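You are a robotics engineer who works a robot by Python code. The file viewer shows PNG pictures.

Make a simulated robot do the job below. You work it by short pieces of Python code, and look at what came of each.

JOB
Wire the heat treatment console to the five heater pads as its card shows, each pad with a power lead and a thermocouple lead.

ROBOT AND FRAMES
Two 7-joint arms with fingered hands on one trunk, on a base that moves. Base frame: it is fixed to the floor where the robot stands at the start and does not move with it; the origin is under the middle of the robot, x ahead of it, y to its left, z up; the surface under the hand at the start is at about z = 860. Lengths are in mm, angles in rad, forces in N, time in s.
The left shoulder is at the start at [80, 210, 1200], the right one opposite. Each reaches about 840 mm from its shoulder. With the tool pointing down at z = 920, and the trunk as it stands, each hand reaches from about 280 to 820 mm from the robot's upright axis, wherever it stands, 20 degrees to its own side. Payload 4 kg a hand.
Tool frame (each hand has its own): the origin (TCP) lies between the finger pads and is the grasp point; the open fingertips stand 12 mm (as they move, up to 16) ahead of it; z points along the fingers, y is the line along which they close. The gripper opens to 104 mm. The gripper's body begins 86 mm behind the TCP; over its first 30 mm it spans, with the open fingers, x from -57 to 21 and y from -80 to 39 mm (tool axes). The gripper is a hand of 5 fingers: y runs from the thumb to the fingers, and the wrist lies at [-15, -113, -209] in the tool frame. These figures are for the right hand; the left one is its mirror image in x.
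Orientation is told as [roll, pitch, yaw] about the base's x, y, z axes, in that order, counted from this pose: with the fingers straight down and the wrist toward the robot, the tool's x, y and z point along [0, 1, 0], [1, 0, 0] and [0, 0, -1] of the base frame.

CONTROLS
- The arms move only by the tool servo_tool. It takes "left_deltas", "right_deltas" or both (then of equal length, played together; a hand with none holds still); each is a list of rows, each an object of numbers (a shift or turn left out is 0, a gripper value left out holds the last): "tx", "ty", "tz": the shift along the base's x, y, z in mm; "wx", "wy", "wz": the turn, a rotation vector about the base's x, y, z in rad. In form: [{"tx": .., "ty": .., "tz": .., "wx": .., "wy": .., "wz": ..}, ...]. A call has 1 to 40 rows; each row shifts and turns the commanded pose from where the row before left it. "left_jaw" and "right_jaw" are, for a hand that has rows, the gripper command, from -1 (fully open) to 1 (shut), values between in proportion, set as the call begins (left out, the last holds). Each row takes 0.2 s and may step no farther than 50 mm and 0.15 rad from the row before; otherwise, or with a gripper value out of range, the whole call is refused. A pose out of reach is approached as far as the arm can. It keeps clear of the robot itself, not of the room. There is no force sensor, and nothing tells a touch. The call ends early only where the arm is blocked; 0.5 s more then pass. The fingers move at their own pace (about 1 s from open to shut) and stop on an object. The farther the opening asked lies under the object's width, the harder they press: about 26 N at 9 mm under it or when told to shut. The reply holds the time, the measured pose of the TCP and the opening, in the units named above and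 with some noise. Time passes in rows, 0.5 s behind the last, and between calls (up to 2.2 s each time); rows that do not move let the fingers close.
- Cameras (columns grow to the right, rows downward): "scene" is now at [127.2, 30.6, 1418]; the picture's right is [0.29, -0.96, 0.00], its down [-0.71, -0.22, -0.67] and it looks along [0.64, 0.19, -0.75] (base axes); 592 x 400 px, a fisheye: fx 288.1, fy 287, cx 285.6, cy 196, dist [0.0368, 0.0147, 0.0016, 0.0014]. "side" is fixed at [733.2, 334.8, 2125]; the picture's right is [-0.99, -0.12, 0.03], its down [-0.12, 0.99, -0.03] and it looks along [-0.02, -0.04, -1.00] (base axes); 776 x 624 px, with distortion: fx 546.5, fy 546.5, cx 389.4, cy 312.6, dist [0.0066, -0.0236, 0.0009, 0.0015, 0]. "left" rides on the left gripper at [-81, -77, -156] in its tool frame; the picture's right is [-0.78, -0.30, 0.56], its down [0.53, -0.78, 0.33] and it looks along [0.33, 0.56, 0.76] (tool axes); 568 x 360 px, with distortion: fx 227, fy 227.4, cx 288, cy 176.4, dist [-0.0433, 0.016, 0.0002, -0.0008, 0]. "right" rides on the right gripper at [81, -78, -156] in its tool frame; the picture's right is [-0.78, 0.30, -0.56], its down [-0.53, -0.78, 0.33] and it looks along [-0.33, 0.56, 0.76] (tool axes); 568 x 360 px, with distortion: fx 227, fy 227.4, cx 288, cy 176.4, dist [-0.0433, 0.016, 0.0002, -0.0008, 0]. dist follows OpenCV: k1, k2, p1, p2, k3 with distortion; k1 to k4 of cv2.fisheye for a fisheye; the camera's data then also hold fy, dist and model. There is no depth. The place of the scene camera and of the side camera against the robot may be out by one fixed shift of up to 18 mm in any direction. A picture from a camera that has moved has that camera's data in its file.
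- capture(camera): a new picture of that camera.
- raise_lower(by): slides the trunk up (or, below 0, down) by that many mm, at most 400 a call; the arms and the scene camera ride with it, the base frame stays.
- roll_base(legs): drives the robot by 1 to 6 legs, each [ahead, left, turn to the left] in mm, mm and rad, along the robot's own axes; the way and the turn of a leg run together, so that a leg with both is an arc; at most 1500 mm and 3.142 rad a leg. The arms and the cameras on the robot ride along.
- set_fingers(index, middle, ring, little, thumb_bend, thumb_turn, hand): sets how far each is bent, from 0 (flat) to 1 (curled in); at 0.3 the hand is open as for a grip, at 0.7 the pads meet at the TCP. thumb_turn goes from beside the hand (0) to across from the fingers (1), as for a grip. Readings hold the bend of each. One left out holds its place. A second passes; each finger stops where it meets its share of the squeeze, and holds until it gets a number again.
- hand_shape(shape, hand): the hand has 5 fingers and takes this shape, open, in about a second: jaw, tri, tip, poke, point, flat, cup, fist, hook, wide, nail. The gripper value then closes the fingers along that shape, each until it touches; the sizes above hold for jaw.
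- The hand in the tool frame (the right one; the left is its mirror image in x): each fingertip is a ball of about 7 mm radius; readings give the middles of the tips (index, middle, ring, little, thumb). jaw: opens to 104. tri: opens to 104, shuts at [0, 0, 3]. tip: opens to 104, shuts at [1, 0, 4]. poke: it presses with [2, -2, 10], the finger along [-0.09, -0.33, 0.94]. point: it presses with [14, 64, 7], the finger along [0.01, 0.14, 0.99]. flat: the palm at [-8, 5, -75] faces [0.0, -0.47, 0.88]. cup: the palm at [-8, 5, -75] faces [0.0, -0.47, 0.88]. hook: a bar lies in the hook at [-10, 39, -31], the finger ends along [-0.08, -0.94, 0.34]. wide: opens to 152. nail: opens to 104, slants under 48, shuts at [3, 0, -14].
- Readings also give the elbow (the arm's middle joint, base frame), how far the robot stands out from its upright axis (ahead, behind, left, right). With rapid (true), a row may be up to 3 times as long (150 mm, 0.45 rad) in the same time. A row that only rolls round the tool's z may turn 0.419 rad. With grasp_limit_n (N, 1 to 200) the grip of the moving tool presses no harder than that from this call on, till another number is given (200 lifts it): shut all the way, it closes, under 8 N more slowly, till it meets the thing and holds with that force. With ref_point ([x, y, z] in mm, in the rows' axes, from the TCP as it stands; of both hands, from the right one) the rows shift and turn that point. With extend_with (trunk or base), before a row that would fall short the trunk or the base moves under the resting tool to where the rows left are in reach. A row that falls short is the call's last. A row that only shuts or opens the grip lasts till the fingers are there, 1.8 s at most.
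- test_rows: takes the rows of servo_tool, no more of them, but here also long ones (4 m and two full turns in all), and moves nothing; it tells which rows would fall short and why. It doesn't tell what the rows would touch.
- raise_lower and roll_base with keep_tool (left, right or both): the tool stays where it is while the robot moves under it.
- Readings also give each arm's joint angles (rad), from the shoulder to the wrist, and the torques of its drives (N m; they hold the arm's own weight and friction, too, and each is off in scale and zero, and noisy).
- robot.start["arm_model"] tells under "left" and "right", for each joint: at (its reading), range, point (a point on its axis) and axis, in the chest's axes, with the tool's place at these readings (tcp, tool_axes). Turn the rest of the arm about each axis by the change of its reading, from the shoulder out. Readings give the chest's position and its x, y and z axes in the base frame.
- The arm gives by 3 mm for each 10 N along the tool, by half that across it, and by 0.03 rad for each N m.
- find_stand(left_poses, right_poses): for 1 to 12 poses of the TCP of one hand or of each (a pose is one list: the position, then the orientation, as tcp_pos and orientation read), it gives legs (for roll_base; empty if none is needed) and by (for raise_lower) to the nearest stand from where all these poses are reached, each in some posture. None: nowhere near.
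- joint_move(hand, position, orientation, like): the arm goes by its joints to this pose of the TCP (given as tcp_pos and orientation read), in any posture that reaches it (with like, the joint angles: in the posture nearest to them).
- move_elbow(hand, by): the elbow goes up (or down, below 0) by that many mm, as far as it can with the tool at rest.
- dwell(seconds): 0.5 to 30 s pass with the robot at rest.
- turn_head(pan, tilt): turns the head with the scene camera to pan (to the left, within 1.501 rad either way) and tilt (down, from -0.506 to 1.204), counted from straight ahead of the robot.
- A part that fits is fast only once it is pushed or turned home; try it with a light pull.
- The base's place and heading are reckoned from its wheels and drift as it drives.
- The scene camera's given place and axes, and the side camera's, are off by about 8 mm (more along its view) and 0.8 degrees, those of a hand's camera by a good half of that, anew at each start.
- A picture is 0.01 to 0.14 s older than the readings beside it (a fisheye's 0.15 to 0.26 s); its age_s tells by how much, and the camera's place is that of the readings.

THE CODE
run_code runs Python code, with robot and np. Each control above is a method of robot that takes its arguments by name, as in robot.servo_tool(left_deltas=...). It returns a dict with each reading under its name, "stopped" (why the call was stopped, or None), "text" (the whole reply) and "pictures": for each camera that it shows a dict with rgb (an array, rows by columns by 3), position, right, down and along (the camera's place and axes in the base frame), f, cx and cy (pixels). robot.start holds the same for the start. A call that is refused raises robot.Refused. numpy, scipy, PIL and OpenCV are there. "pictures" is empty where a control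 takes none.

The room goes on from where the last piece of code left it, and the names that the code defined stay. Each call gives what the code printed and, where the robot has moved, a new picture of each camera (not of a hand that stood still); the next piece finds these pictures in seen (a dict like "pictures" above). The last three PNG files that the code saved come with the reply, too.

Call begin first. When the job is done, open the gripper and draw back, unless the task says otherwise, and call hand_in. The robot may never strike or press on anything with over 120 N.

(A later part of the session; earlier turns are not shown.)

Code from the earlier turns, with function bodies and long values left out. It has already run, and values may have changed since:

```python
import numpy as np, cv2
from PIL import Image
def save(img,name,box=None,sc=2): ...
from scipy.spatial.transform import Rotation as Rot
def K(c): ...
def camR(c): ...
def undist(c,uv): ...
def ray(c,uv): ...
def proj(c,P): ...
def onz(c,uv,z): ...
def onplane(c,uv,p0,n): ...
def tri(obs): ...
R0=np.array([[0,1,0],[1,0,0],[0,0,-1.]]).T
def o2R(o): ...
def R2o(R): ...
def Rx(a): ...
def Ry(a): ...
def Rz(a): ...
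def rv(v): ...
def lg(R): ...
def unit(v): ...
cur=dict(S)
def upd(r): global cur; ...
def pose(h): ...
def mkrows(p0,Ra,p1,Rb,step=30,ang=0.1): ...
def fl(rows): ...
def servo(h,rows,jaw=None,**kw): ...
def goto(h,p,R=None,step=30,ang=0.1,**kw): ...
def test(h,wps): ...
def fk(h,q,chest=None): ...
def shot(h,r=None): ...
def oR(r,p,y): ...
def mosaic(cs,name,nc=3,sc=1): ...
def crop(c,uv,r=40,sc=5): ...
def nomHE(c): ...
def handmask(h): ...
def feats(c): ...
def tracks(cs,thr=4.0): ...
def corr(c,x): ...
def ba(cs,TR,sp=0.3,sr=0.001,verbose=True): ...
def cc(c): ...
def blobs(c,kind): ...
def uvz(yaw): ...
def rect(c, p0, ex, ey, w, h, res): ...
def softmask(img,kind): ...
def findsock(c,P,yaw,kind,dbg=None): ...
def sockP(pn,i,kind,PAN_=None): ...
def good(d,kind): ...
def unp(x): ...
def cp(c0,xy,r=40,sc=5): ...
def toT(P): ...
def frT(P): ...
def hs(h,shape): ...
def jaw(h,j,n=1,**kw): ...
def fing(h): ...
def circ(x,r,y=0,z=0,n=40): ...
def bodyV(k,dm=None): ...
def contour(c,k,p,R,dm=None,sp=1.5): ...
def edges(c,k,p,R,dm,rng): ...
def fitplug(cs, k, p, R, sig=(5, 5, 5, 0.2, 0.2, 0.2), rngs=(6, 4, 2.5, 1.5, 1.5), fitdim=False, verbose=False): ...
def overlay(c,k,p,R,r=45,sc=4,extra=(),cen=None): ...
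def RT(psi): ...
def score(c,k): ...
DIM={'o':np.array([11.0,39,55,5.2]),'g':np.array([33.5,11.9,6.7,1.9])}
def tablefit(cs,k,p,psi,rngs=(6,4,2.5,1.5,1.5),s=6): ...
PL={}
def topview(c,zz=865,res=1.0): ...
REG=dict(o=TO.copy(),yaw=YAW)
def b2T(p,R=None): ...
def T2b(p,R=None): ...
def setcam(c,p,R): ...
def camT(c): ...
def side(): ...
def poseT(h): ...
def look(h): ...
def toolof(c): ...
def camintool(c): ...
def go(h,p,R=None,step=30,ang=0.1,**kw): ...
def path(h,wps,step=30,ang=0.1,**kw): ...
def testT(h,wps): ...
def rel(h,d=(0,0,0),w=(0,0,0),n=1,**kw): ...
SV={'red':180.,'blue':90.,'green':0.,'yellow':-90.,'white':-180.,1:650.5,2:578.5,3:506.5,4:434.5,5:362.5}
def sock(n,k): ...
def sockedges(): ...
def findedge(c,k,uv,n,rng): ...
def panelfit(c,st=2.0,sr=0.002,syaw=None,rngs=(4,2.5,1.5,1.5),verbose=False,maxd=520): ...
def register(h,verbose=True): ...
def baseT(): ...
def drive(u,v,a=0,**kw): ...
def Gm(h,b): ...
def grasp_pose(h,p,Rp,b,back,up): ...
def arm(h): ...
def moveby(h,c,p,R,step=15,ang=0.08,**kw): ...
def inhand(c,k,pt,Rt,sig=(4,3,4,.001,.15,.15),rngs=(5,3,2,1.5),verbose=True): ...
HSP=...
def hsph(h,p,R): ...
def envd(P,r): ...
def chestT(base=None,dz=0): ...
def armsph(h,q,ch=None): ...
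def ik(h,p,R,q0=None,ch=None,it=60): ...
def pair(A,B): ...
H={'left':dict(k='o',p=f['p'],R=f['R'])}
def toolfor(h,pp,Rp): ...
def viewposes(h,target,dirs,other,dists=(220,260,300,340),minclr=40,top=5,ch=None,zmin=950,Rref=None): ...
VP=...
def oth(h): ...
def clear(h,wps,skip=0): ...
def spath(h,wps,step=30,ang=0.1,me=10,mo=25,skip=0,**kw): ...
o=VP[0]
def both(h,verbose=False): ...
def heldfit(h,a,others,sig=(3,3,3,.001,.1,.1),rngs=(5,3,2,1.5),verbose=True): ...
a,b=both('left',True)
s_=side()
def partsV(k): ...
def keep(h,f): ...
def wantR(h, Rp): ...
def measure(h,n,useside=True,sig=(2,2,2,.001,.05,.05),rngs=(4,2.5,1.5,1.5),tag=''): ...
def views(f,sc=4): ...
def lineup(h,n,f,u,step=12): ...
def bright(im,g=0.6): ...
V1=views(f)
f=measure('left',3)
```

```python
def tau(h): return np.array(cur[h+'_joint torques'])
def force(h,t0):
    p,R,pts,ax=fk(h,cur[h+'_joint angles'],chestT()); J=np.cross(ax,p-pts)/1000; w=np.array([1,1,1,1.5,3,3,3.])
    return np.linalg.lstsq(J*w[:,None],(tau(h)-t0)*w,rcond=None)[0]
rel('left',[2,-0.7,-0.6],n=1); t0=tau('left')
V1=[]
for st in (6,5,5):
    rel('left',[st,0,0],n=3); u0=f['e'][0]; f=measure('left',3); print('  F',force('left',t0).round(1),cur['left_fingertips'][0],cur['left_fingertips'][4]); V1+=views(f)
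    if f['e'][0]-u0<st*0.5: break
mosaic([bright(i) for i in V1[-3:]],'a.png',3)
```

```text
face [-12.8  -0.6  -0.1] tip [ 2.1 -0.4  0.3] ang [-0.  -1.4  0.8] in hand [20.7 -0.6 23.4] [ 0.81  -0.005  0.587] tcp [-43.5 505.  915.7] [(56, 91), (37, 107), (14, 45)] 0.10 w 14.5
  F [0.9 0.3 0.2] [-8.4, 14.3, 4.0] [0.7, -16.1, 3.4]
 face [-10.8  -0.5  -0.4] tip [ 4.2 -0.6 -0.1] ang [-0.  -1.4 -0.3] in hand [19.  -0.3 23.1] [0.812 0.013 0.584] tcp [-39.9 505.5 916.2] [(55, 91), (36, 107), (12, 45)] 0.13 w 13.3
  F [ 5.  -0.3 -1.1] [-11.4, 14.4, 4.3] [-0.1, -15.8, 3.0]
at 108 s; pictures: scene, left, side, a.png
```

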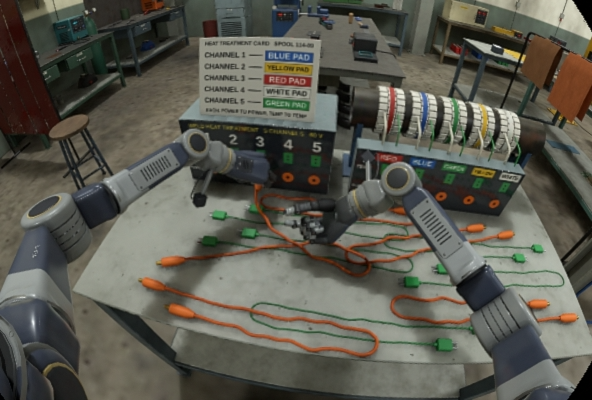

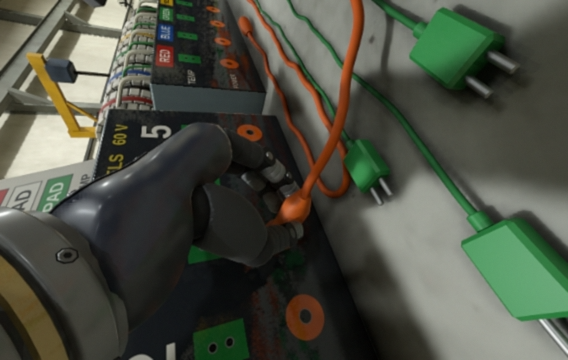

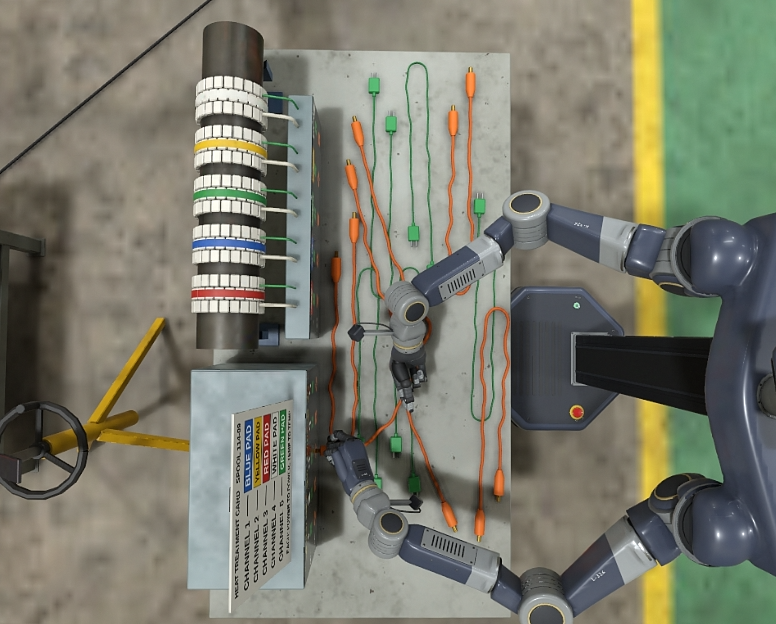

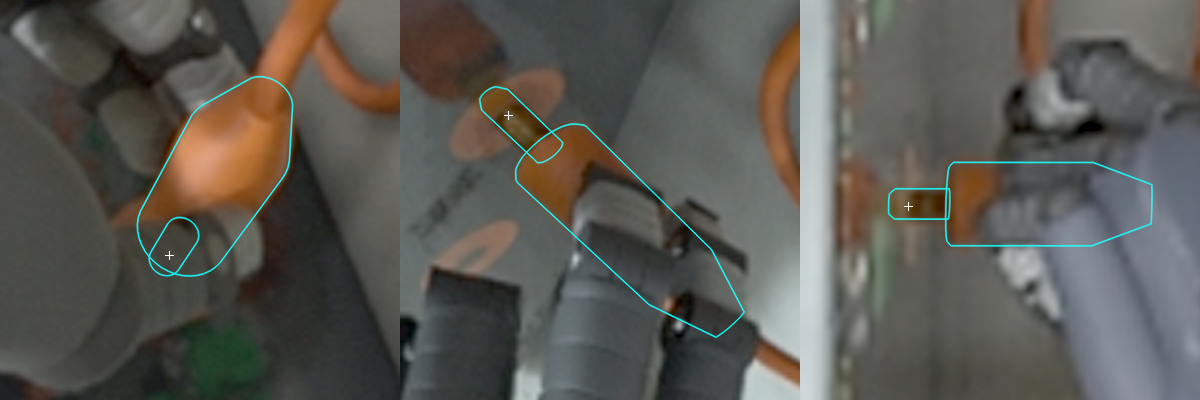

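```python
for st in (4,4,4):
    keep('left',f)
    rel('left',[st,0,0],n=3); u0=f['e'][0]; f=measure('left',3); F=force('left',t0); print('  F',F.round(1),[cur['left_fingertips'][i] for i in(0,1,4)])
    if F[0]>18 or f['e'][0]>-0.7: break
mosaic([bright(i) for i in views(f)],'a.png',3)
```

```text
face [-7.1 -0.6 -0. ] tip [ 7.9 -0.5  0.5] ang [-0.  -1.9  0.5] in hand [19.3 -0.2 23. ] [ 0.816 -0.001  0.578] tcp [-36.4 505.4 916.3] [(54, 92), (30, 109), (12, 45)] 0.14 w 13.3
  F [ 5.2 -0.4 -0.2] [[-10.1, 13.5, 3.6], [9.1, 12.6, 4.1], [-0.1, -15.8, 3.0]]
 face [-6.1 -0.7 -0. ] tip [ 8.9 -0.4  0.3] ang [-0.  -1.2  1.1] in hand [18.5 -0.5 22.9] [ 0.811 -0.013  0.584] tcp [-34.6 505.1 916.9] [(55, 92), (30, 109), (11, 45)] 0.14 w 13.3
  F [ 9.7 -0.7  0.2] [[-10.1, 13.5, 3.6], [9.1, 12.6, 4.1], [-1.6, -15.6, 3.2]]
 face [-5.4 -0.8 -0. ] tip [ 9.6 -0.5  0.4] ang [-0.  -1.8  1. ] in hand [17.8 -0.5 22.2] [ 0.819 -0.014  0.574] tcp [-32.9 505.1 916.7] [(55, 93), (27, 110), (6, 45)] 0.10 w 13.1
  F [15.8 -0.5 -1.5] [[-10.1, 13.5, 3.6], [9.1, 12.6, 4.1], [-2.2, -14.7, 3.5]]
at 110 s; pictures: scene, left, side, a.png
```

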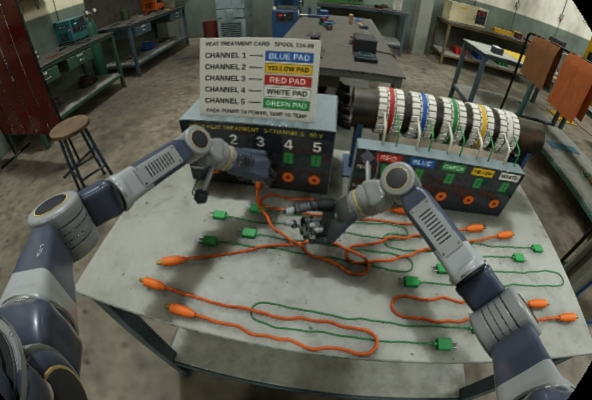

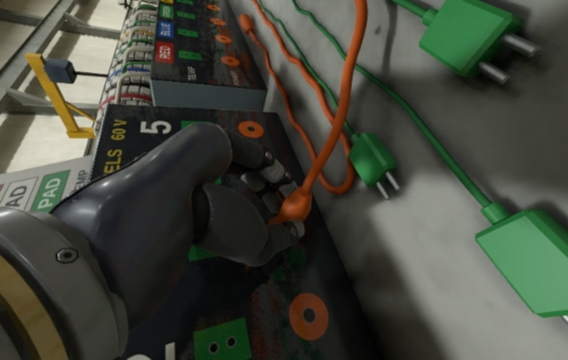

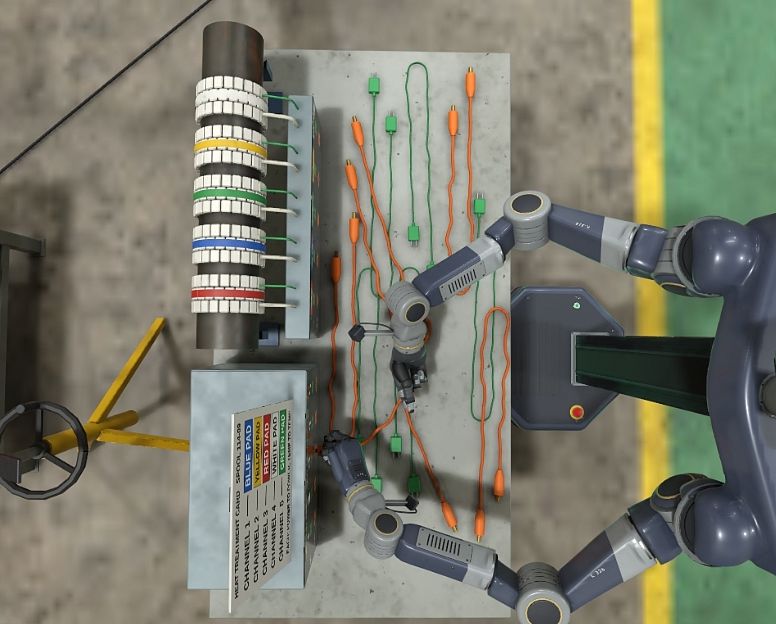

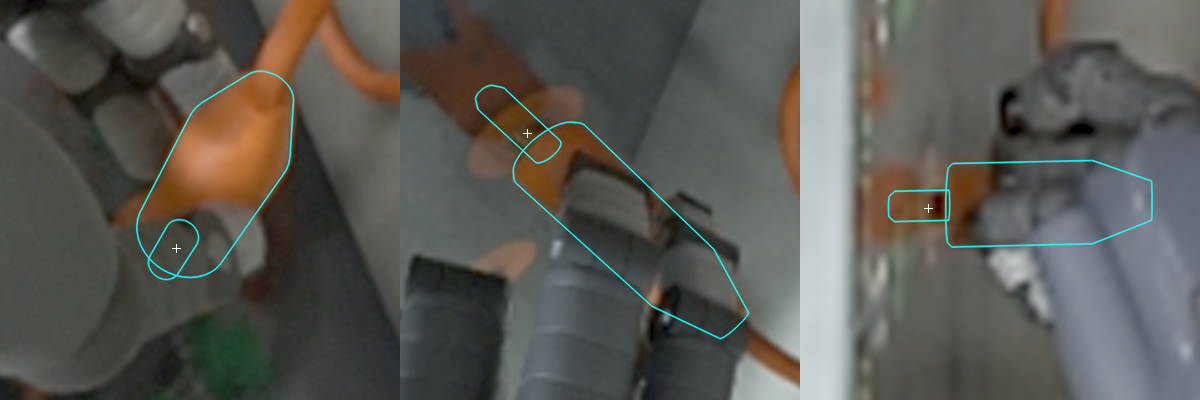

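```python
for st in (3,3,3,3):
    keep('left',f)
    rel('left',[st,0,0],n=2); u0=f['e'][0]; F0=F; f=measure('left',3); F=force('left',t0); print('  F',F.round(1),[cur['left_fingertips'][i] for i in(0,1,4)])
    if F[0]>32 or f['e'][0]>-0.7: break
mosaic([bright(i) for i in views(f)],'a.png',3)
```

```text
face [-4.8 -0.7 -0. ] tip [10.2 -0.3  0.5] ang [-0.  -1.8  1.6] in hand [17.2 -0.6 21.9] [ 0.82  -0.026  0.572] tcp [-31.7 505.  917. ] [(57, 94), (23, 110), (6, 45)] 0.12 w 13.2
  F [17.1 -1.6 -0.5] [[-10.0, 14.9, 4.3], [9.1, 12.6, 4.1], [-2.2, -14.7, 3.5]]
 face [-4.5 -0.4 -0.2] tip [10.4  0.2  0.2] ang [-0.  -1.8  2.4] in hand [15.2 -0.4 21.3] [ 0.822 -0.041  0.568] tcp [-29.4 505.7 917.5] [(56, 96), (26, 110), (3, 45)] 0.10 w 14.0
  F [21.4 -2.8 -4. ] [[-11.2, 14.3, 4.1], [9.3, 14.3, 4.5], [-4.1, -14.6, 2.6]]
 face [-4.4 -0.5 -0.2] tip [10.6  0.1  0.3] ang [-0.  -1.8  2.3] in hand [13.3 -0.2 20.2] [ 0.823 -0.04   0.567] tcp [-27.  505.8 917.8] [(58, 97), (22, 110), (2, 45)] 0.14 w 14.1
  F [23.1 -2.  -3. ] [[-11.3, 15.4, 4.4], [9.3, 14.3, 4.5], [-5.8, -14.1, 2.0]]
 face [-4.2 -0.3 -0. ] tip [10.8  0.3  0.5] ang [-0.  -2.   2.4] in hand [11.3 -0.3 18.3] [ 0.824 -0.044  0.564] tcp [-24.2 505.9 917.7] [(60, 99), (21, 110), (0, 45)] 0.12 w 13.9
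  F [23.7 -2.3 -4.5] [[-11.3, 15.4, 4.4], [9.3, 14.3, 4.5], [-7.1, -14.0, 2.0]]
at 113 s; pictures: scene, left, side, a.png
```

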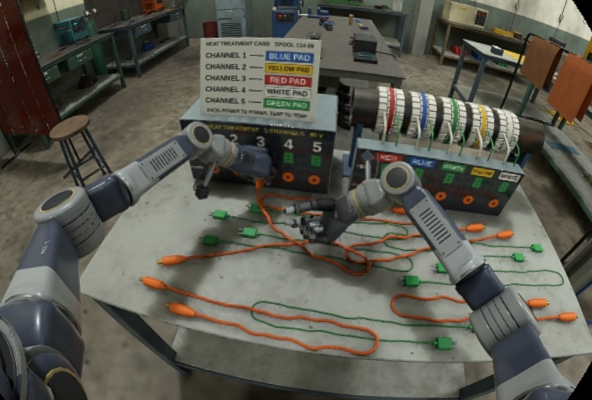

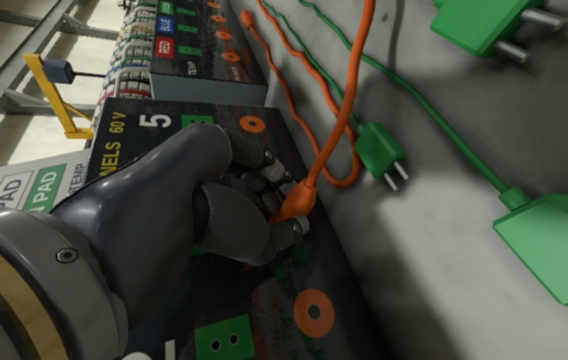

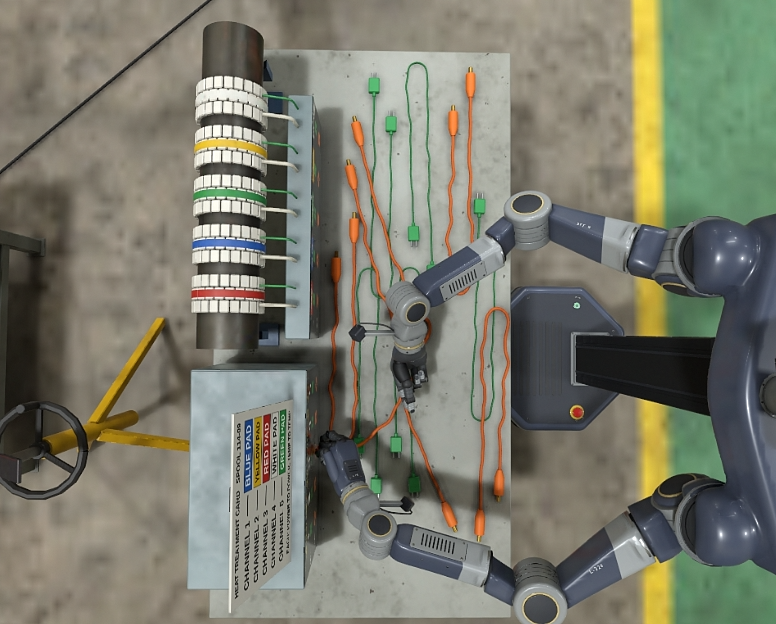

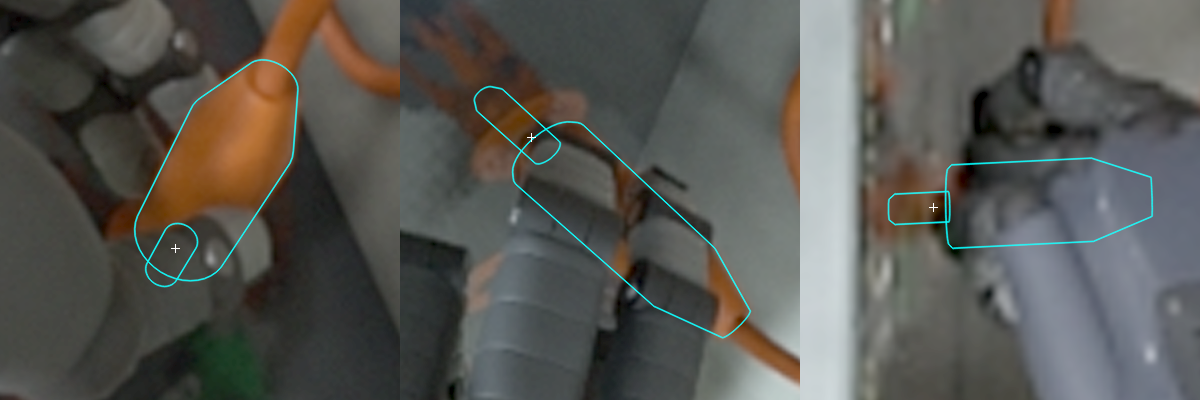

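```python
for st in (-5,-4):
    keep('left',f); rel('left',[st,0,0],n=2); f=measure('left',3); F=force('left',t0); print('  F',F.round(1),[cur['left_fingertips'][i] for i in(0,1,4)])
jaw('left',0.3); fing('left')
rel('left',[-25,0,35],n=4)
def plugged(n,k,cams,R=None,u=-3,verbose=True):
    R=(np.eye(3) if k=='o' else Rx(np.pi/2)) if R is None else R
    f=fitplug(cams,k,sock(n,k)+[u,0,0],R,(4,2,2,.001 if k=='o' else .05,.06,.06),rngs=(4,2.5,1.5,1.5))
    f['e']=f['p']-sock(n,k); f['k']=k; f['cams']=cams; f['sock']=sock(n,k)
    if verbose: print('seat',n,k,f['e'].round(1),np.degrees(lg(f['R']@R.T)).round(1),f['n'],'%.2f'%f['med'])
    return f
a,b=both('left'); f=plugged(3,'o',[a,b,side()])
mosaic([bright(i) for i in views(f)]+[bright(crop(b,proj(b,sock(3,'o')),25,8)),bright(crop(f['cams'][2],proj(f['cams'][2],sock(3,'o')),20,10))],'a.png',3)
```

```text
face [-4.5  0.1  0.2] tip [10.5  0.9  0.8] ang [-0.  -2.2  2.8] in hand [11.2 -0.6 17.9] [ 0.823 -0.047  0.566] tcp [-24.2 506.  917.6] [(60, 99), (20, 110), (0, 45)] 0.12 w 13.9
  F [15.2 -2.6 -3.4] [[-9.7, 16.5, 3.6], [9.3, 14.3, 4.5], [-7.1, -14.0, 2.0]]
 face [-4.4 -0.5 -0.1] tip [10.6 -0.   0.3] ang [-0.  -1.7  1.9] in hand [11.7  0.3 18.9] [ 0.816 -0.026  0.578] tcp [-25.1 506.2 917.7] [(59, 97), (24, 110), (0, 45)] 0.11 w 13.8
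  F [ 6.  -1.1 -0.9] [[-9.7, 16.5, 3.6], [9.3, 14.3, 4.5], [-5.5, -14.3, 2.0]]
tri 37.5 [0.56, 0.56, 0.97, 0.97, 0.55, 1.0] [[-9.1, 24.8, 4.0], [9.1, 24.9, 4.8], [24.4, -6.5, -58.4], [37.3, -7.6, -62.4], [-1.1, -25.6, 2.8]]
seat 3 o [-4.6 -0.3 -0. ] [ 0.  -0.9  1.7] [(64, 84), (93, 110), (17, 45)] 0.08
at 117 s; pictures: scene, left, side, a.png
```

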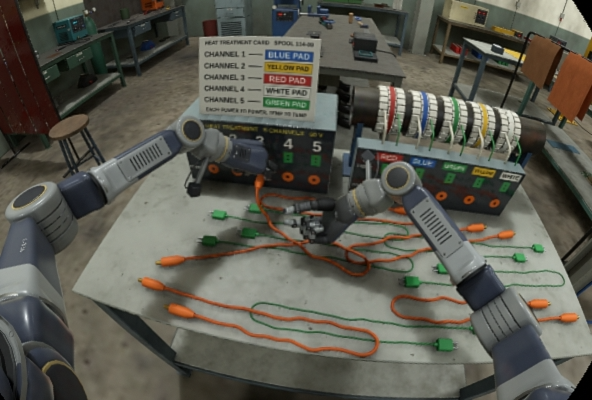

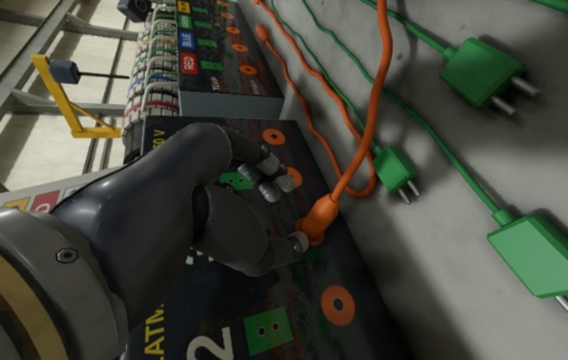

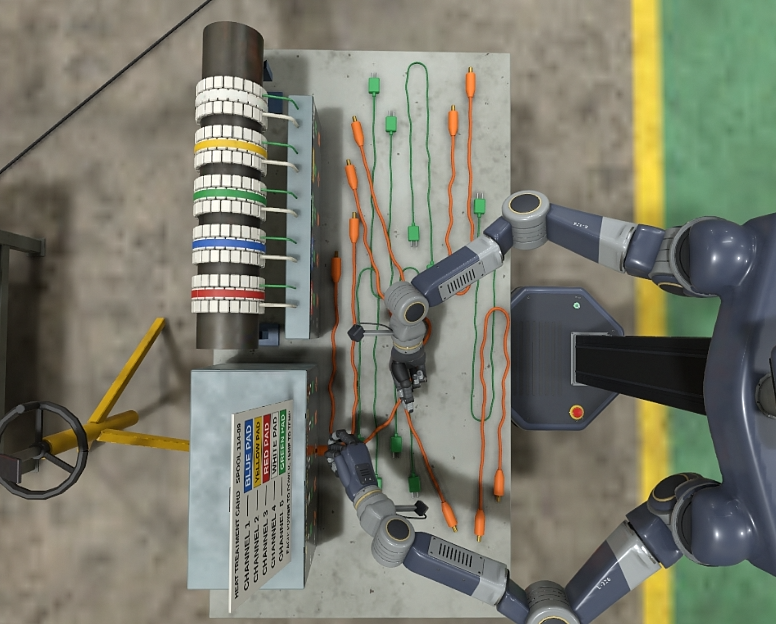

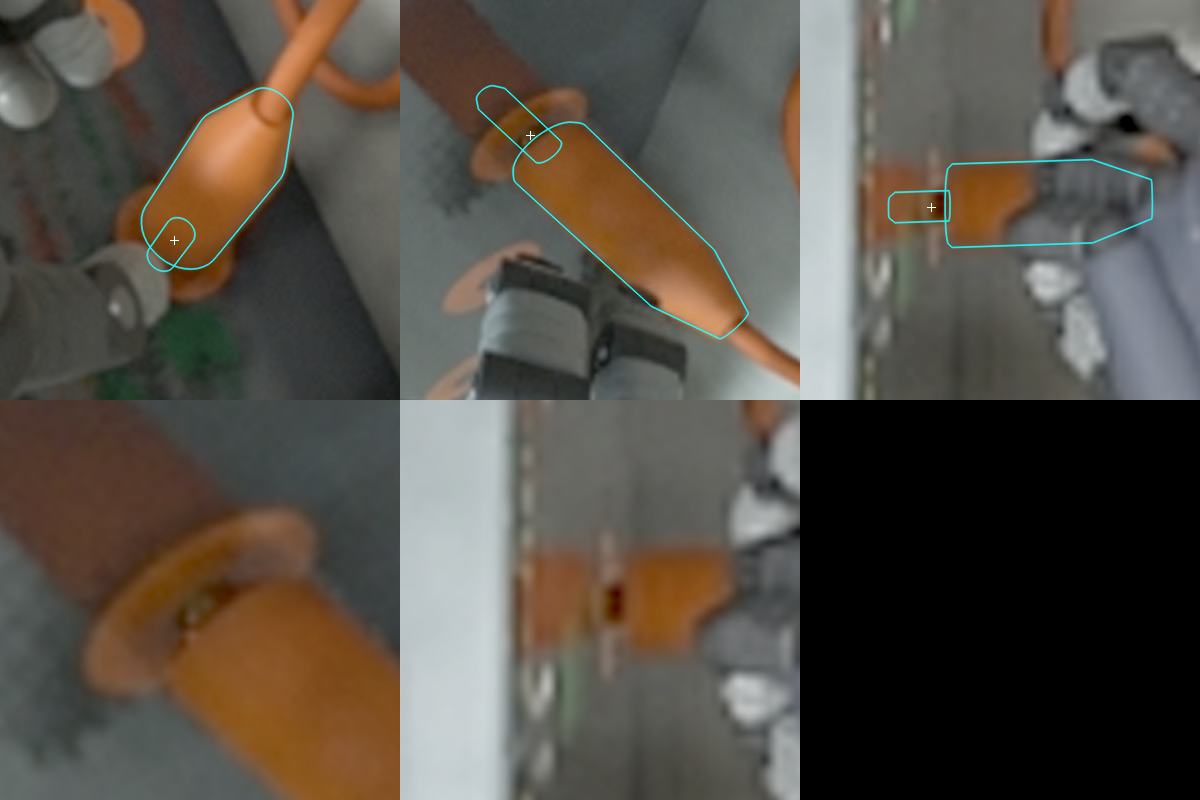

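```python
rel('left',[-20,0,10],n=2)
hs('left','tip'); jaw('left',0.3); fing('left')
def pinchpose(h,P,Rp,b,past=1.0):
    R=Rp@Gm(h,b).T; return np.array(P)-R@[0,0,3.3-past],R
pp,pR=pinchpose('left',f['p']+f['R']@[-49,0,0],np.eye(3),np.radians(45))
spath('left',[(pp-pR@[0,0,30],pR)],15,0.06)
a=panelfit(look('left')); moveby('left',a,pp,pR,10)
a=panelfit(look('left')); print(toolof(a)[0],pp)
jaw('left',1.0); fing('left')
def seatlook(h,n,k,f0,tag=''):
    a,b=both(h); cams=[a,b,side()]
    f=fitplug(cams,k,f0['p'],f0['R'],(3,1,1,.001 if k=='o' else .05,.03,.03),rngs=(4,2.5,1.5,1.5))
    f['e']=f['p']-sock(n,k); f['k']=k; f['cams']=cams; f['sock']=sock(n,k); f['tcp']=toolof(a)[0]
    print(tag,'face',f['e'].round(1),'axis',np.degrees(f['R'][1:,0]).round(1),'tcp',f['tcp'].round(1),f['n'],'%.2f'%f['med'],'w',cur[h+'_gripper_width'])
    return f
f=seatlook('left',3,'o',f); t0=tau('left')
for st in (5,5,4,4,3,3,3):
    rel('left',[st,0,0],n=2); f=seatlook('left',3,'o',f); F=force('left',t0); print('  F',F.round(1),[cur['left_fingertips'][i] for i in(0,4)])
    if F[0]>38 or f['e'][0]>-1.2: break
mosaic([bright(i) for i in views(f)],'a.png',3)
```

```text
tip 36.8 [0.56, 0.93, 0.95, 0.96, 0.56, 1.0] [[-0.4, 24.5, 4.2], [8.9, -3.3, -46.8], [25.1, -7.2, -55.3], [35.9, -7.8, -62.0], [0.4, -27.4, 3.1]]
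[-55.684 504.009 910.874] [-55.201 504.683 910.572]
tip 12.0 [0.67, 0.94, 0.97, 0.98, 0.65, 1.0] [[-1.0, 9.9, 4.0], [9.1, -2.4, -50.1], [25.5, -7.5, -57.7], [36.1, -7.5, -64.9], [-0.2, -13.5, 1.4]]
 face [-5.  -0.5  0.1] axis [0.9 1.3] tcp [-55.5 504.1 910.7] [(23, 78), (80, 110), (30, 45)] 0.06 w 12.0
 face [-5.  -0.8  0.2] axis [1.1 1.8] tcp [-55.  503.8 910.6] [(24, 79), (77, 110), (31, 45)] 0.06 w 9.1
  F [10.2 -0.7 -1.3] [[-1.0, 9.9, 4.0], [-1.3, -12.6, 2.8]]
 face [-4.6 -0.8 -0. ] axis [2.  2.1] tcp [-53.4 502.5 910.7] [(21, 81), (77, 110), (28, 45)] 0.07 w 9.4
  F [16.7 -1.1 -0.4] [[-0.9, 9.1, 2.9], [-2.8, -13.5, 4.1]]
 face [-4.6 -0.7 -0.1] axis [2.2 2.3] tcp [-52.7 502.2 910.8] [(22, 82), (71, 110), (25, 45)] 0.07 w 9.9
  F [23.4 -1.5 -1.6] [[-0.9, 9.1, 2.9], [-3.8, -13.7, 3.0]]
 face [-0.  -0.6  0.1] axis [1.5 1.1] tcp [-48.3 502.1 912.1] [(21, 80), (71, 112), (27, 45)] 0.08 w 9.9
  F [26.  -2.6 -3.2] [[-1.7, 9.5, 3.2], [-4.5, -13.9, 2.7]]
at 127 s; pictures: scene, left, side, a.png
```

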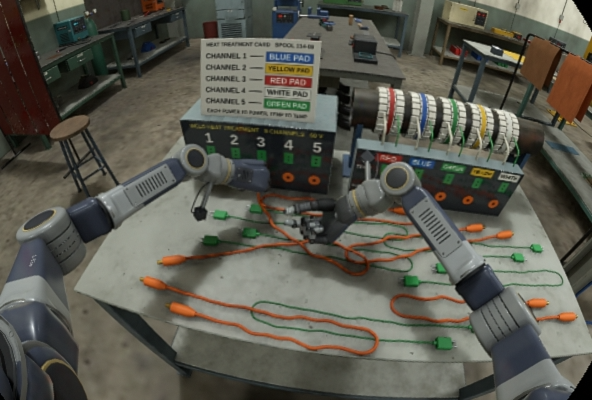

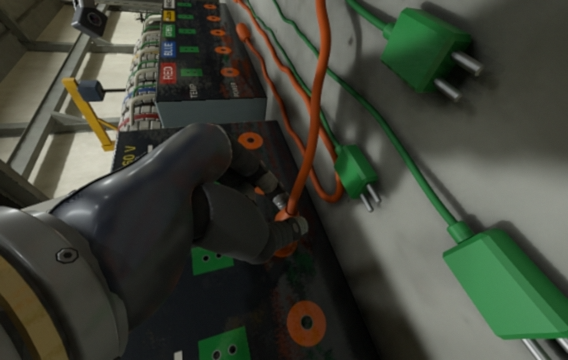

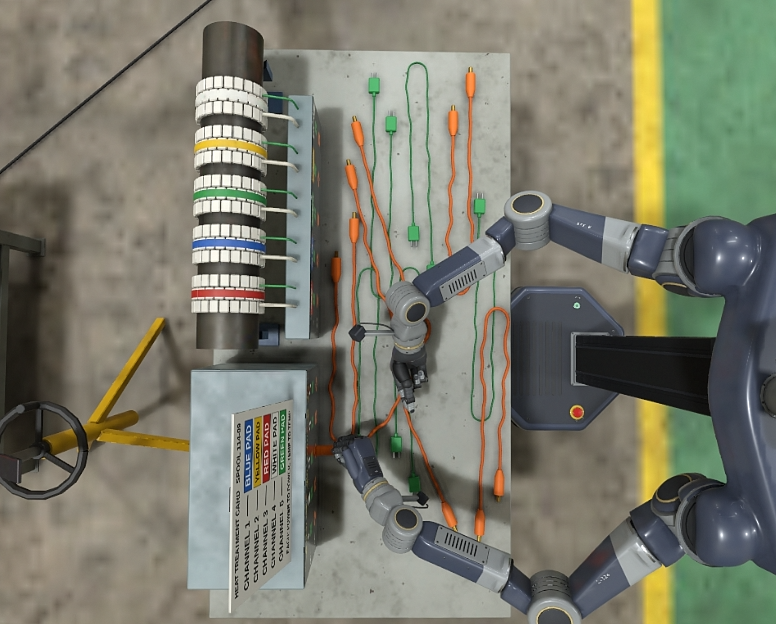

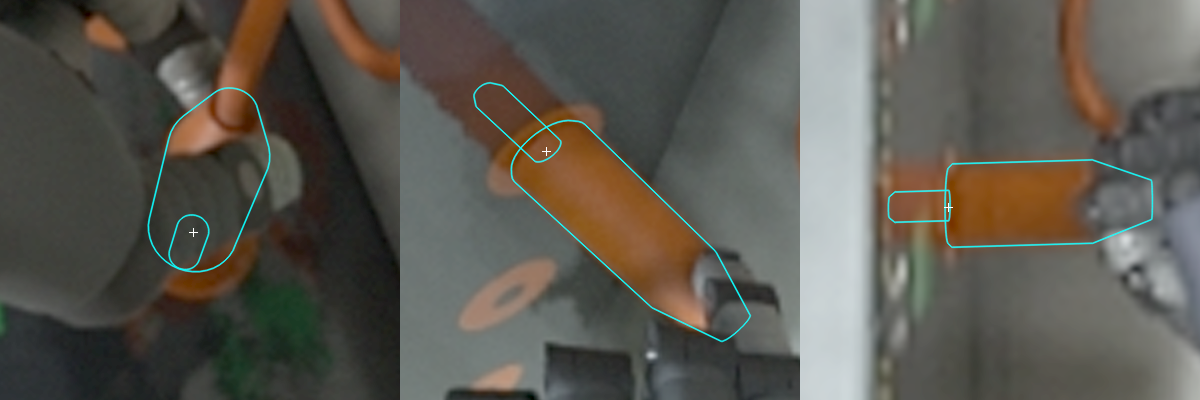

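```python
for st in (-12,-4,-3):
    rel('left',[st,0,0],n=3); f=seatlook('left',3,'o',f); F=force('left',t0); print('  F',F.round(1),[cur['left_fingertips'][i] for i in(0,4)])
    if F[0]<-4: break
rel('left',[2,0,0]); jaw('left',0.3)
rel('left',[-30,0,40],n=4)
f=seatlook('left',3,'o',f)
DONE={}
DONE[(3,'o')]='o4'
mosaic([bright(i) for i in views(f)],'a.png',3)
```

```text
face [ 2.2 -0.7  0.4] axis [1.5 0.8] tcp [-50.4 502.8 911.8] [(17, 78), (82, 112), (30, 45)] 0.11 w 9.3
  F [ 3.  -0.  -1.6] [[-0.9, 8.6, 3.0], [-3.1, -14.1, 3.1]]
 face [ 1.  -0.5  0.3] axis [0.6 1.1] tcp [-51.5 504.1 911.4] [(19, 77), (82, 112), (30, 45)] 0.09 w 9.3
  F [-6.2  1.6  0.8] [[-0.9, 8.6, 3.0], [-2.8, -13.1, 3.0]]
 face [-0.1 -0.3 -0.1] axis [0.8 0.8] tcp [-81.5 504.2 950.8] [(40, 68), (89, 112), (39, 45)] 0.08 w 38.6
at 133 s; pictures: scene, left, side, a.png
```

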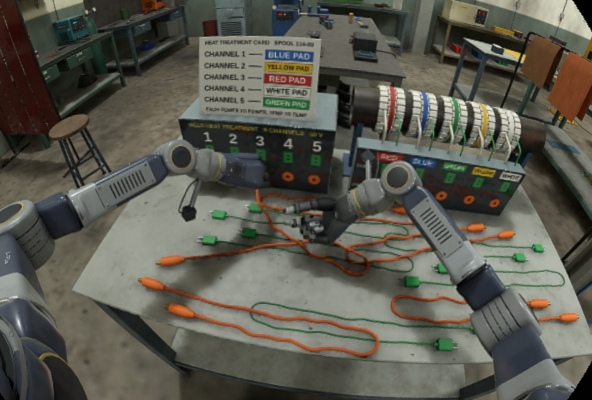

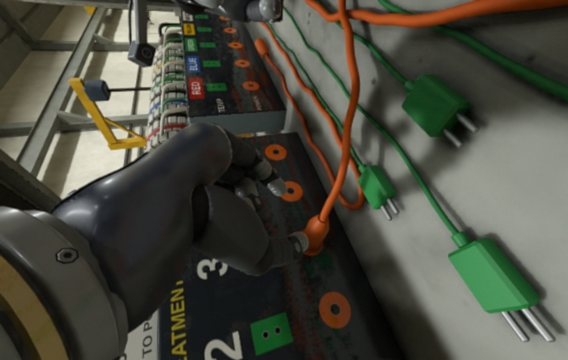

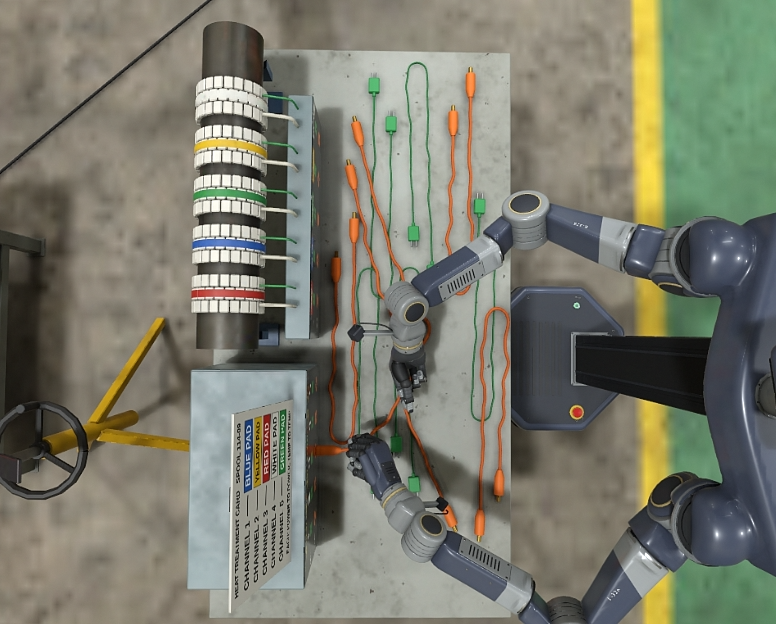

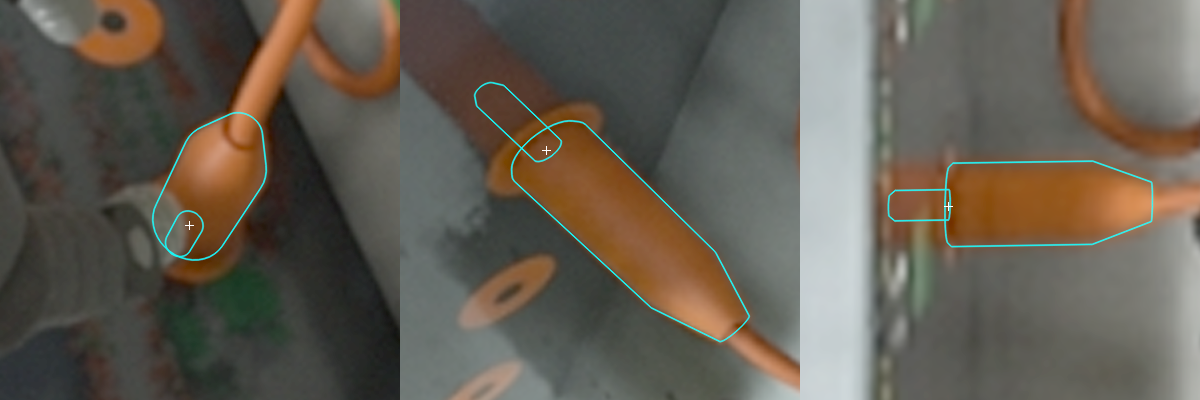

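```python
SGN={'left':1,'right':-1}
M_=np.diag([1,-1,1.]); MX=np.diag([-1,1,1.])
VIEW_R=(np.array([-197,400-506.5,967-909.7]),o2R([1.312,1.437,-0.064]))   # right hand watching a left-hand insertion
def parkpose(h):
    b=baseT()[0]; return np.array([b[0]+360,b[1]+SGN[h]*270,1070.]),R0
def park(h):
    p,R=poseT(h); P,RR=parkpose(h)
    if np.linalg.norm(p-P)<15 and np.linalg.norm(lg(R@RR.T))<0.1: return
    up=p+[-50 if p[0]>-260 else 0,0,0]; up[2]=max(p[2],min(1030,p[2]+90))
    spath(h,[(up,R),(P,RR)],40,0.13,me=5)
def topsave(name='t.png',c=None):
    c=c or side(); im=rect(c,np.array([-220,250,865.]),np.array([0,-1.,0]),np.array([-1.,0,0]),1400,560,1.0)[0].copy()
    for vv in range(-400,1000,100):
        x=int(950-vv); cv2.line(im,(x,0),(x,8),(255,255,255),1); cv2.putText(im,str(vv),(x-14,22),0,0.4,(255,255,0),1)
    for uu in range(-400,1,100):
        y=int(60-uu); cv2.line(im,(0,y),(8,y),(255,255,255),1); cv2.putText(im,str(uu),(10,y+4),0,0.4,(255,255,0),1)
    Image.fromarray(im).save(name)
def findplug(n,p=None,psi=None,c=None):
    p0,ps=PL[n]['T']; p=p0 if p is None else np.array([p[0],p[1],0.]); psi=ps if psi is None else np.radians(psi)
    g=tablefit([c or side()],n[0],p,psi,(5,3,2,1.5,1.5),8); print(n,'at',g['p'].round(1),'psi %.0f'%np.degrees(g['psi']),g['n'],'%.2f'%g['med'])
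    if g['n'][0][0]<0.6*g['n'][0][1] or g['med']>0.4: raise RuntimeError('plug not found')
    PL[n]['T']=(g['p'],g['psi']); return g
GP={'o':dict(shape='tri',b=np.radians(34),back=28,up=5.2,jaw=0.3),'g':dict(shape='tip',b=np.radians(45),back=21,up=3.3,jaw=0.27)}
def pickpose(h,n,p=None,psi=None,**kw):
    G=dict(GP[n[0]],**kw); p0,ps=PL[n]['T']; p=p0 if p is None else p; psi=ps if psi is None else psi
    return grasp_pose(h,p,Rz(psi)@Rx(G.get('roll',0)),G['b'],G['back'],G['up'])
def pickstand(h,n,**kw):
    gp,gR=pickpose(h,n,**kw); w=gp+gR@[15*SGN[h],-113,-209]
    return min(-742,w[0]-470),w[1]-SGN[h]*130
def hover(h,n,**kw):
    G=dict(GP[n[0]],**kw); gp,gR=pickpose(h,n,**kw)
    if cur[h+'_shape']!=G['shape']: hs(h,G['shape'])
    jaw(h,G['jaw'])
    spath(h,[(gp+[0,0,110],gR),(gp+[0,0,45],gR)],35,0.12); arm(h)
def grab(h,n,lift=70,**kw):
    k=n[0]; p,psi=PL[n]['T']; ims=[]
    for dz,rn,s in((14,(7,5,3,2,1.5),6),(0,(3,2,1.5),2)):
        c=look(h); g=tablefit([c],k,p,psi,rn,s); print('  own view',g['p'].round(1),'%.1f'%np.degrees(g['psi']),g['n'],'%.2f'%g['med'])
        if g['n'][0][0]<0.55*g['n'][0][1] or g['med']>0.45 or np.linalg.norm(g['p']-p)>10: 
            mosaic([bright(overlay(c,k,g['p'],g['R'],60,4))],'a.png',1); raise RuntimeError('own view poor')
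        p,psi=g['p'],g['psi']; gp,gR=pickpose(h,n,p,psi,**kw); moveby(h,c,gp+[0,0,dz],gR,10 if dz else 5)
    c=look(h); g=tablefit([c],k,p,psi,(3,2,1.5),1.5); tp,tR=toolof(c); ims.append(overlay(c,k,g['p'],g['R'],50,4))
    H[h]=dict(k=k,n=n,p=tR.T@(g['p']-tp),R=tR.T@g['R']); print('  tcp off',(tp-gp).round(1),'in hand',H[h]['p'].round(1))
    jaw(h,1.0); fing(h)
    rel(h,[0,0,15],n=3); rel(h,[0,0,lift-15],n=3); fing(h)
    ims.append(overlay(camintool(look(h)),k,H[h]['p'],H[h]['R'],50,4)); mosaic([bright(i) for i in ims],'a.png',2)
park('right'); park('left')
g=findplug('o4b'); st=pickstand('left','o4b'); print(st)
drive(*st); register('left')
hover('left','o4b'); grab('left','o4b')
```

```text
o4b at [-306.2  678.7  871. ] psi 113 [(43, 45)] 0.06
(np.float64(-827.8044836164688), np.float64(382.4556740185053))
base (array([-829.171,  380.471]), np.float64(-0.0009540704918501175))
panelfit: nothing
register failed
left q [0.571, 1.436, -1.785, 1.524, 0.686, -1.751, 1.199] elbow [-505.  767. 1166.] wrist [-362.  511. 1107.] tcp [-295.6  653.6  922.1]
  own view [-306.8  677.6  871. ] 112.8 [(87, 91)] 0.19
  own view [-306.6  675.9  871. ] 112.9 [(84, 93)] 0.28
  tcp off [-0.8 -1.1  0.4] in hand [20.9  0.7 20.7]
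tri 13.8 [0.63, 0.65, 0.98, 0.99, 0.64, 1.0] [[-8.6, 15.2, 4.2], [8.9, 13.4, 3.8], [25.8, -7.1, -59.9], [35.9, -8.1, -65.7], [0.2, -14.3, 2.0]]
tri 13.3 [0.63, 0.65, 1.0, 1.0, 0.64, 1.0] [[-10.3, 15.0, 4.7], [8.9, 13.4, 3.8], [25.1, -5.3, -66.1], [36.6, -5.9, -70.1], [-0.3, -14.7, 3.1]]
at 154 s; pictures: scene, right, left, side, a.png
```

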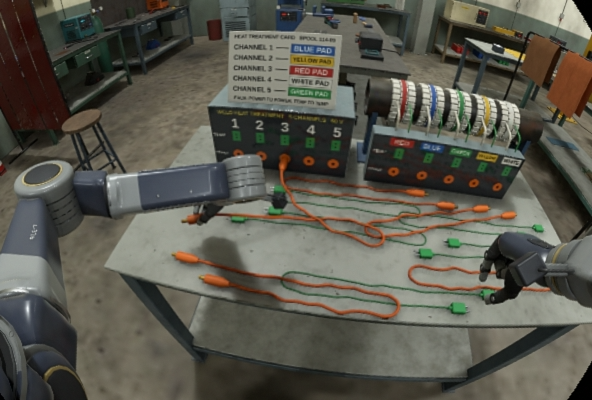

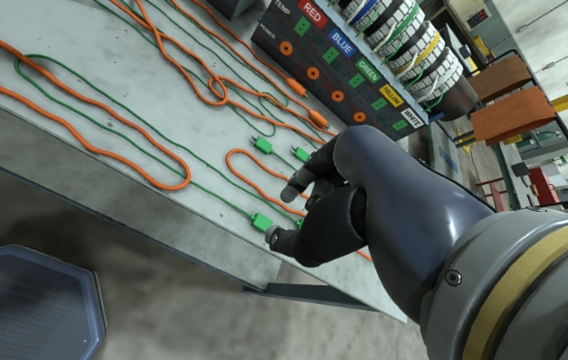

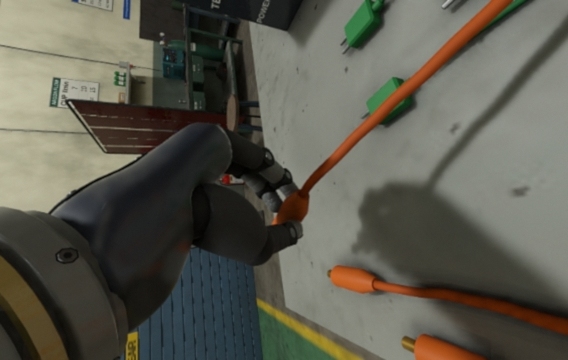

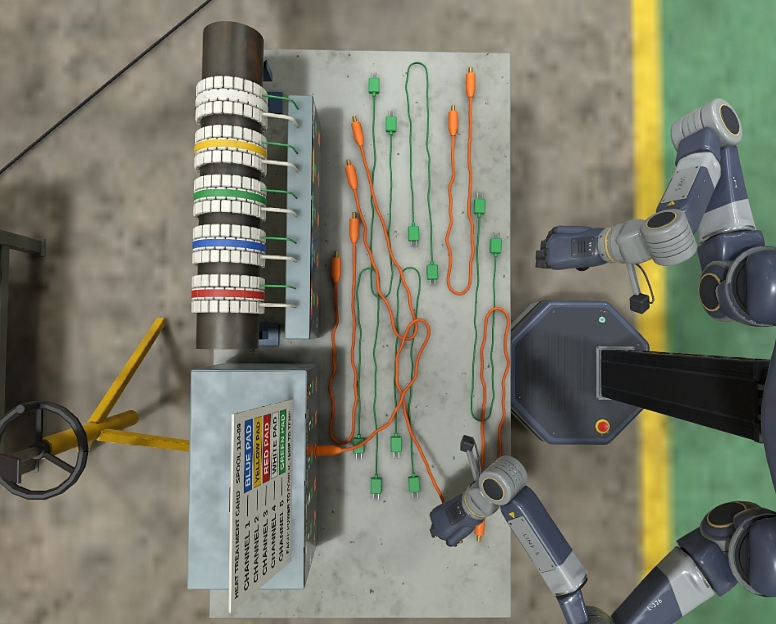

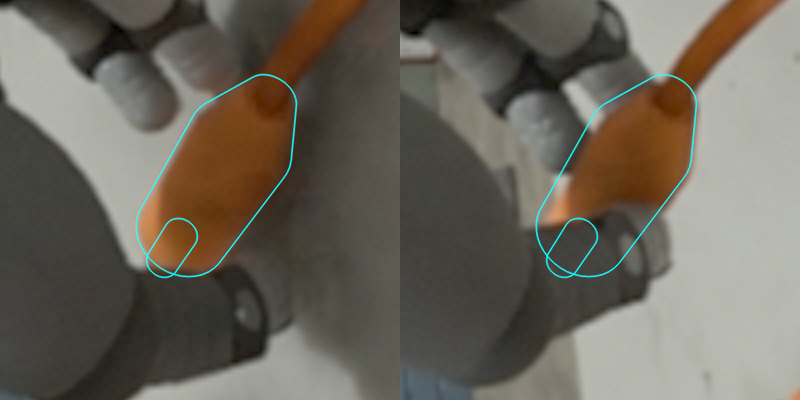

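```python
def register(h=None,verbose=False):
    for hh in ([h,oth(h)] if h else ['right','left']):
        c=look(hh); d=panelfit(c,8,0.002,0.006,(7,5,3,2,1.5,1.5),verbose,720)
        if 'pf' not in d or d['pf']['n']<90 or d['pf']['med']>0.25: continue
        sh=d['pf']['shift']; pb=T2b(c['position']); REG['yaw']-=sh[5]
        REG['o']=pb-Rz(REG['yaw'])@(c['position']+[sh[0],sh[1],0]); REG['o'][2]=0
        print('registered',hh,sh[:2].round(1),round(sh[5]*1000,1),d['pf']['n']); return True
    print('register failed'); return False
def insR(h):
    return np.eye(3) if H[h]['k']=='o' else Rx(SGN[h]*np.pi/2)
def instand(h,n,k):
    return (-742,SV[n]-SGN[h]*175) if k=='o' else (-742,SV[n]-SGN[h]*GOFF)
def carry(h,n,z=1000,u=-250):
    k=H[h]['k']; st=instand(h,n,k); b=baseT()[0]
    p,R=toolfor(h,np.array([u,SV[n],z])+np.r_[b-np.array(st),0],insR(h))
    p0,Ra=poseT(h); up=p0.copy(); up[2]=max(p0[2],p[2]-20)
    spath(h,[(up,Ra),(p,R)],25,0.09)
    drive(*st); register(oth(h))
def approach(h,n,u=-60):
    k=H[h]['k']; p,R=toolfor(h,sock(n,k)+[u,0,0],insR(h))
    spath(h,[(p+[-50,0,40 if k=='o' else 20],R),(p,R)],20,0.08); arm(h)
def viewpose(h,n,k):
    # h is the watching hand
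    d,R=VIEW_R if k=='o' else VIEW_G
    if h=='left': d=M_@d; R=M_@R@MX
    return sock(n,k)+d,R
def watch(h,n,k):
    p,R=viewpose(h,n,k)
    if cur[h+'_shape']!='tip': hs(h,'tip')
    if cur[h+'_gripper_width']>30: jaw(h,0.7)
    spath(h,[(p+[-60,SGN[h]*70,60],R),(p,R)],35,0.12)
def align(h,n,us=(-32,-22,-20),tol=0.8):
    f=measure(h,n,sig=(3,3,3,.001,.1,.1),rngs=(6,4,2.5,1.5,1.5)); 
    for u in us:
        if np.hypot(*f['e'][1:])>12 or f['med']>0.35: mosaic([bright(i) for i in views(f)],'a.png',3); raise RuntimeError('fit doubtful')
        lineup(h,n,f,u); f=measure(h,n)
    for i in range(3):
        if np.hypot(*f['tip'][1:])<tol and np.abs(f['w']).max()<0.04: break
        if np.abs(f['w']).max()>=0.04: lineup(h,n,f,us[-1])
        else: keep(h,f); rel(h,[0,-f['tip'][1],-f['tip'][2]])
        f=measure(h,n)
    keep(h,f); mosaic([bright(i) for i in views(f)],'a.png',3); return f
carry('left','red'); approach('left','red'); watch('right','red','o'); f=align('left','red')
```

```text
base (array([-745.569,    7.571]), np.float64(-0.009954070491850125))
registered right [0.6 4.5] 2.4 112
left q [0.752, 1.34, -1.618, 1.141, 1.948, -0.742, -1.641] elbow [-460.  432. 1138.] wrist [-196.  291. 1100.] tcp [-89.1 180.8 915.5]
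 face [-59.1   0.4 -10.6] tip [-44.7  -0.4 -14.5] ang [ 0.  15.1 -3. ] in hand [14.1  1.2 29.4] [0.655 0.06  0.753] tcp [-87.2 181.3 915.7] [(46, 80), (34, 90), (17, 43)] 0.17 w 12.8
 face [-33.5  -2.6  -3.4] tip [-18.5  -3.2  -4.4] ang [ 0.  4. -2.] in hand [11.8  2.4 30.5] [0.601 0.089 0.794] tcp [-64.3 178.2 917.5] [(46, 76), (37, 99), (28, 44)] 0.16 w 13.1
 face [-22.1   0.3  -1.9] tip [-7.1  0.3 -2.7] ang [ 0.   2.9 -0.1] in hand [10.7  2.4 31.3] [0.564 0.091 0.821] tcp [-53.6 180.  918.3] [(45, 75), (40, 102), (32, 44)] 0.14 w 12.0
 face [-20.3  -0.1  -1.9] tip [-5.3 -0.1 -2.5] ang [0.  2.5 0. ] in hand [ 8.7  2.5 33.1] [0.519 0.094 0.85 ] tcp [-52.7 179.6 919.1] [(43, 73), (40, 102), (37, 44)] 0.16 w 12.4
 face [-20.1   0.9   0.5] tip [-5.1  1.3  1. ] ang [-0.  -1.8  1.5] in hand [ 9.7  2.5 32.3] [0.55  0.07  0.833] tcp [-52.8 180.4 918.9] [(42, 76), (41, 103), (40, 44)] 0.19 w 12.6
 face [-20.7  -0.6  -1.3] tip [-5.7 -0.2 -1.1] ang [-0.  -0.8  1.6] in hand [ 9.1  2.3 32.5] [0.535 0.068 0.842] tcp [-53.2 178.8 917.7] [(44, 76), (40, 103), (40, 44)] 0.17 w 12.6
 face [-20.1  -0.4  -0.3] tip [-5.1 -0.3 -0.2] ang [-0.  -0.5  0.6] in hand [ 9.5  2.7 32.5] [0.53  0.084 0.843] tcp [-52.9 179.3 918.4] [(41, 74), (41, 103), (41, 44)] 0.17 w 12.6
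at 177 s; pictures: scene, right, left, side, a.png
```

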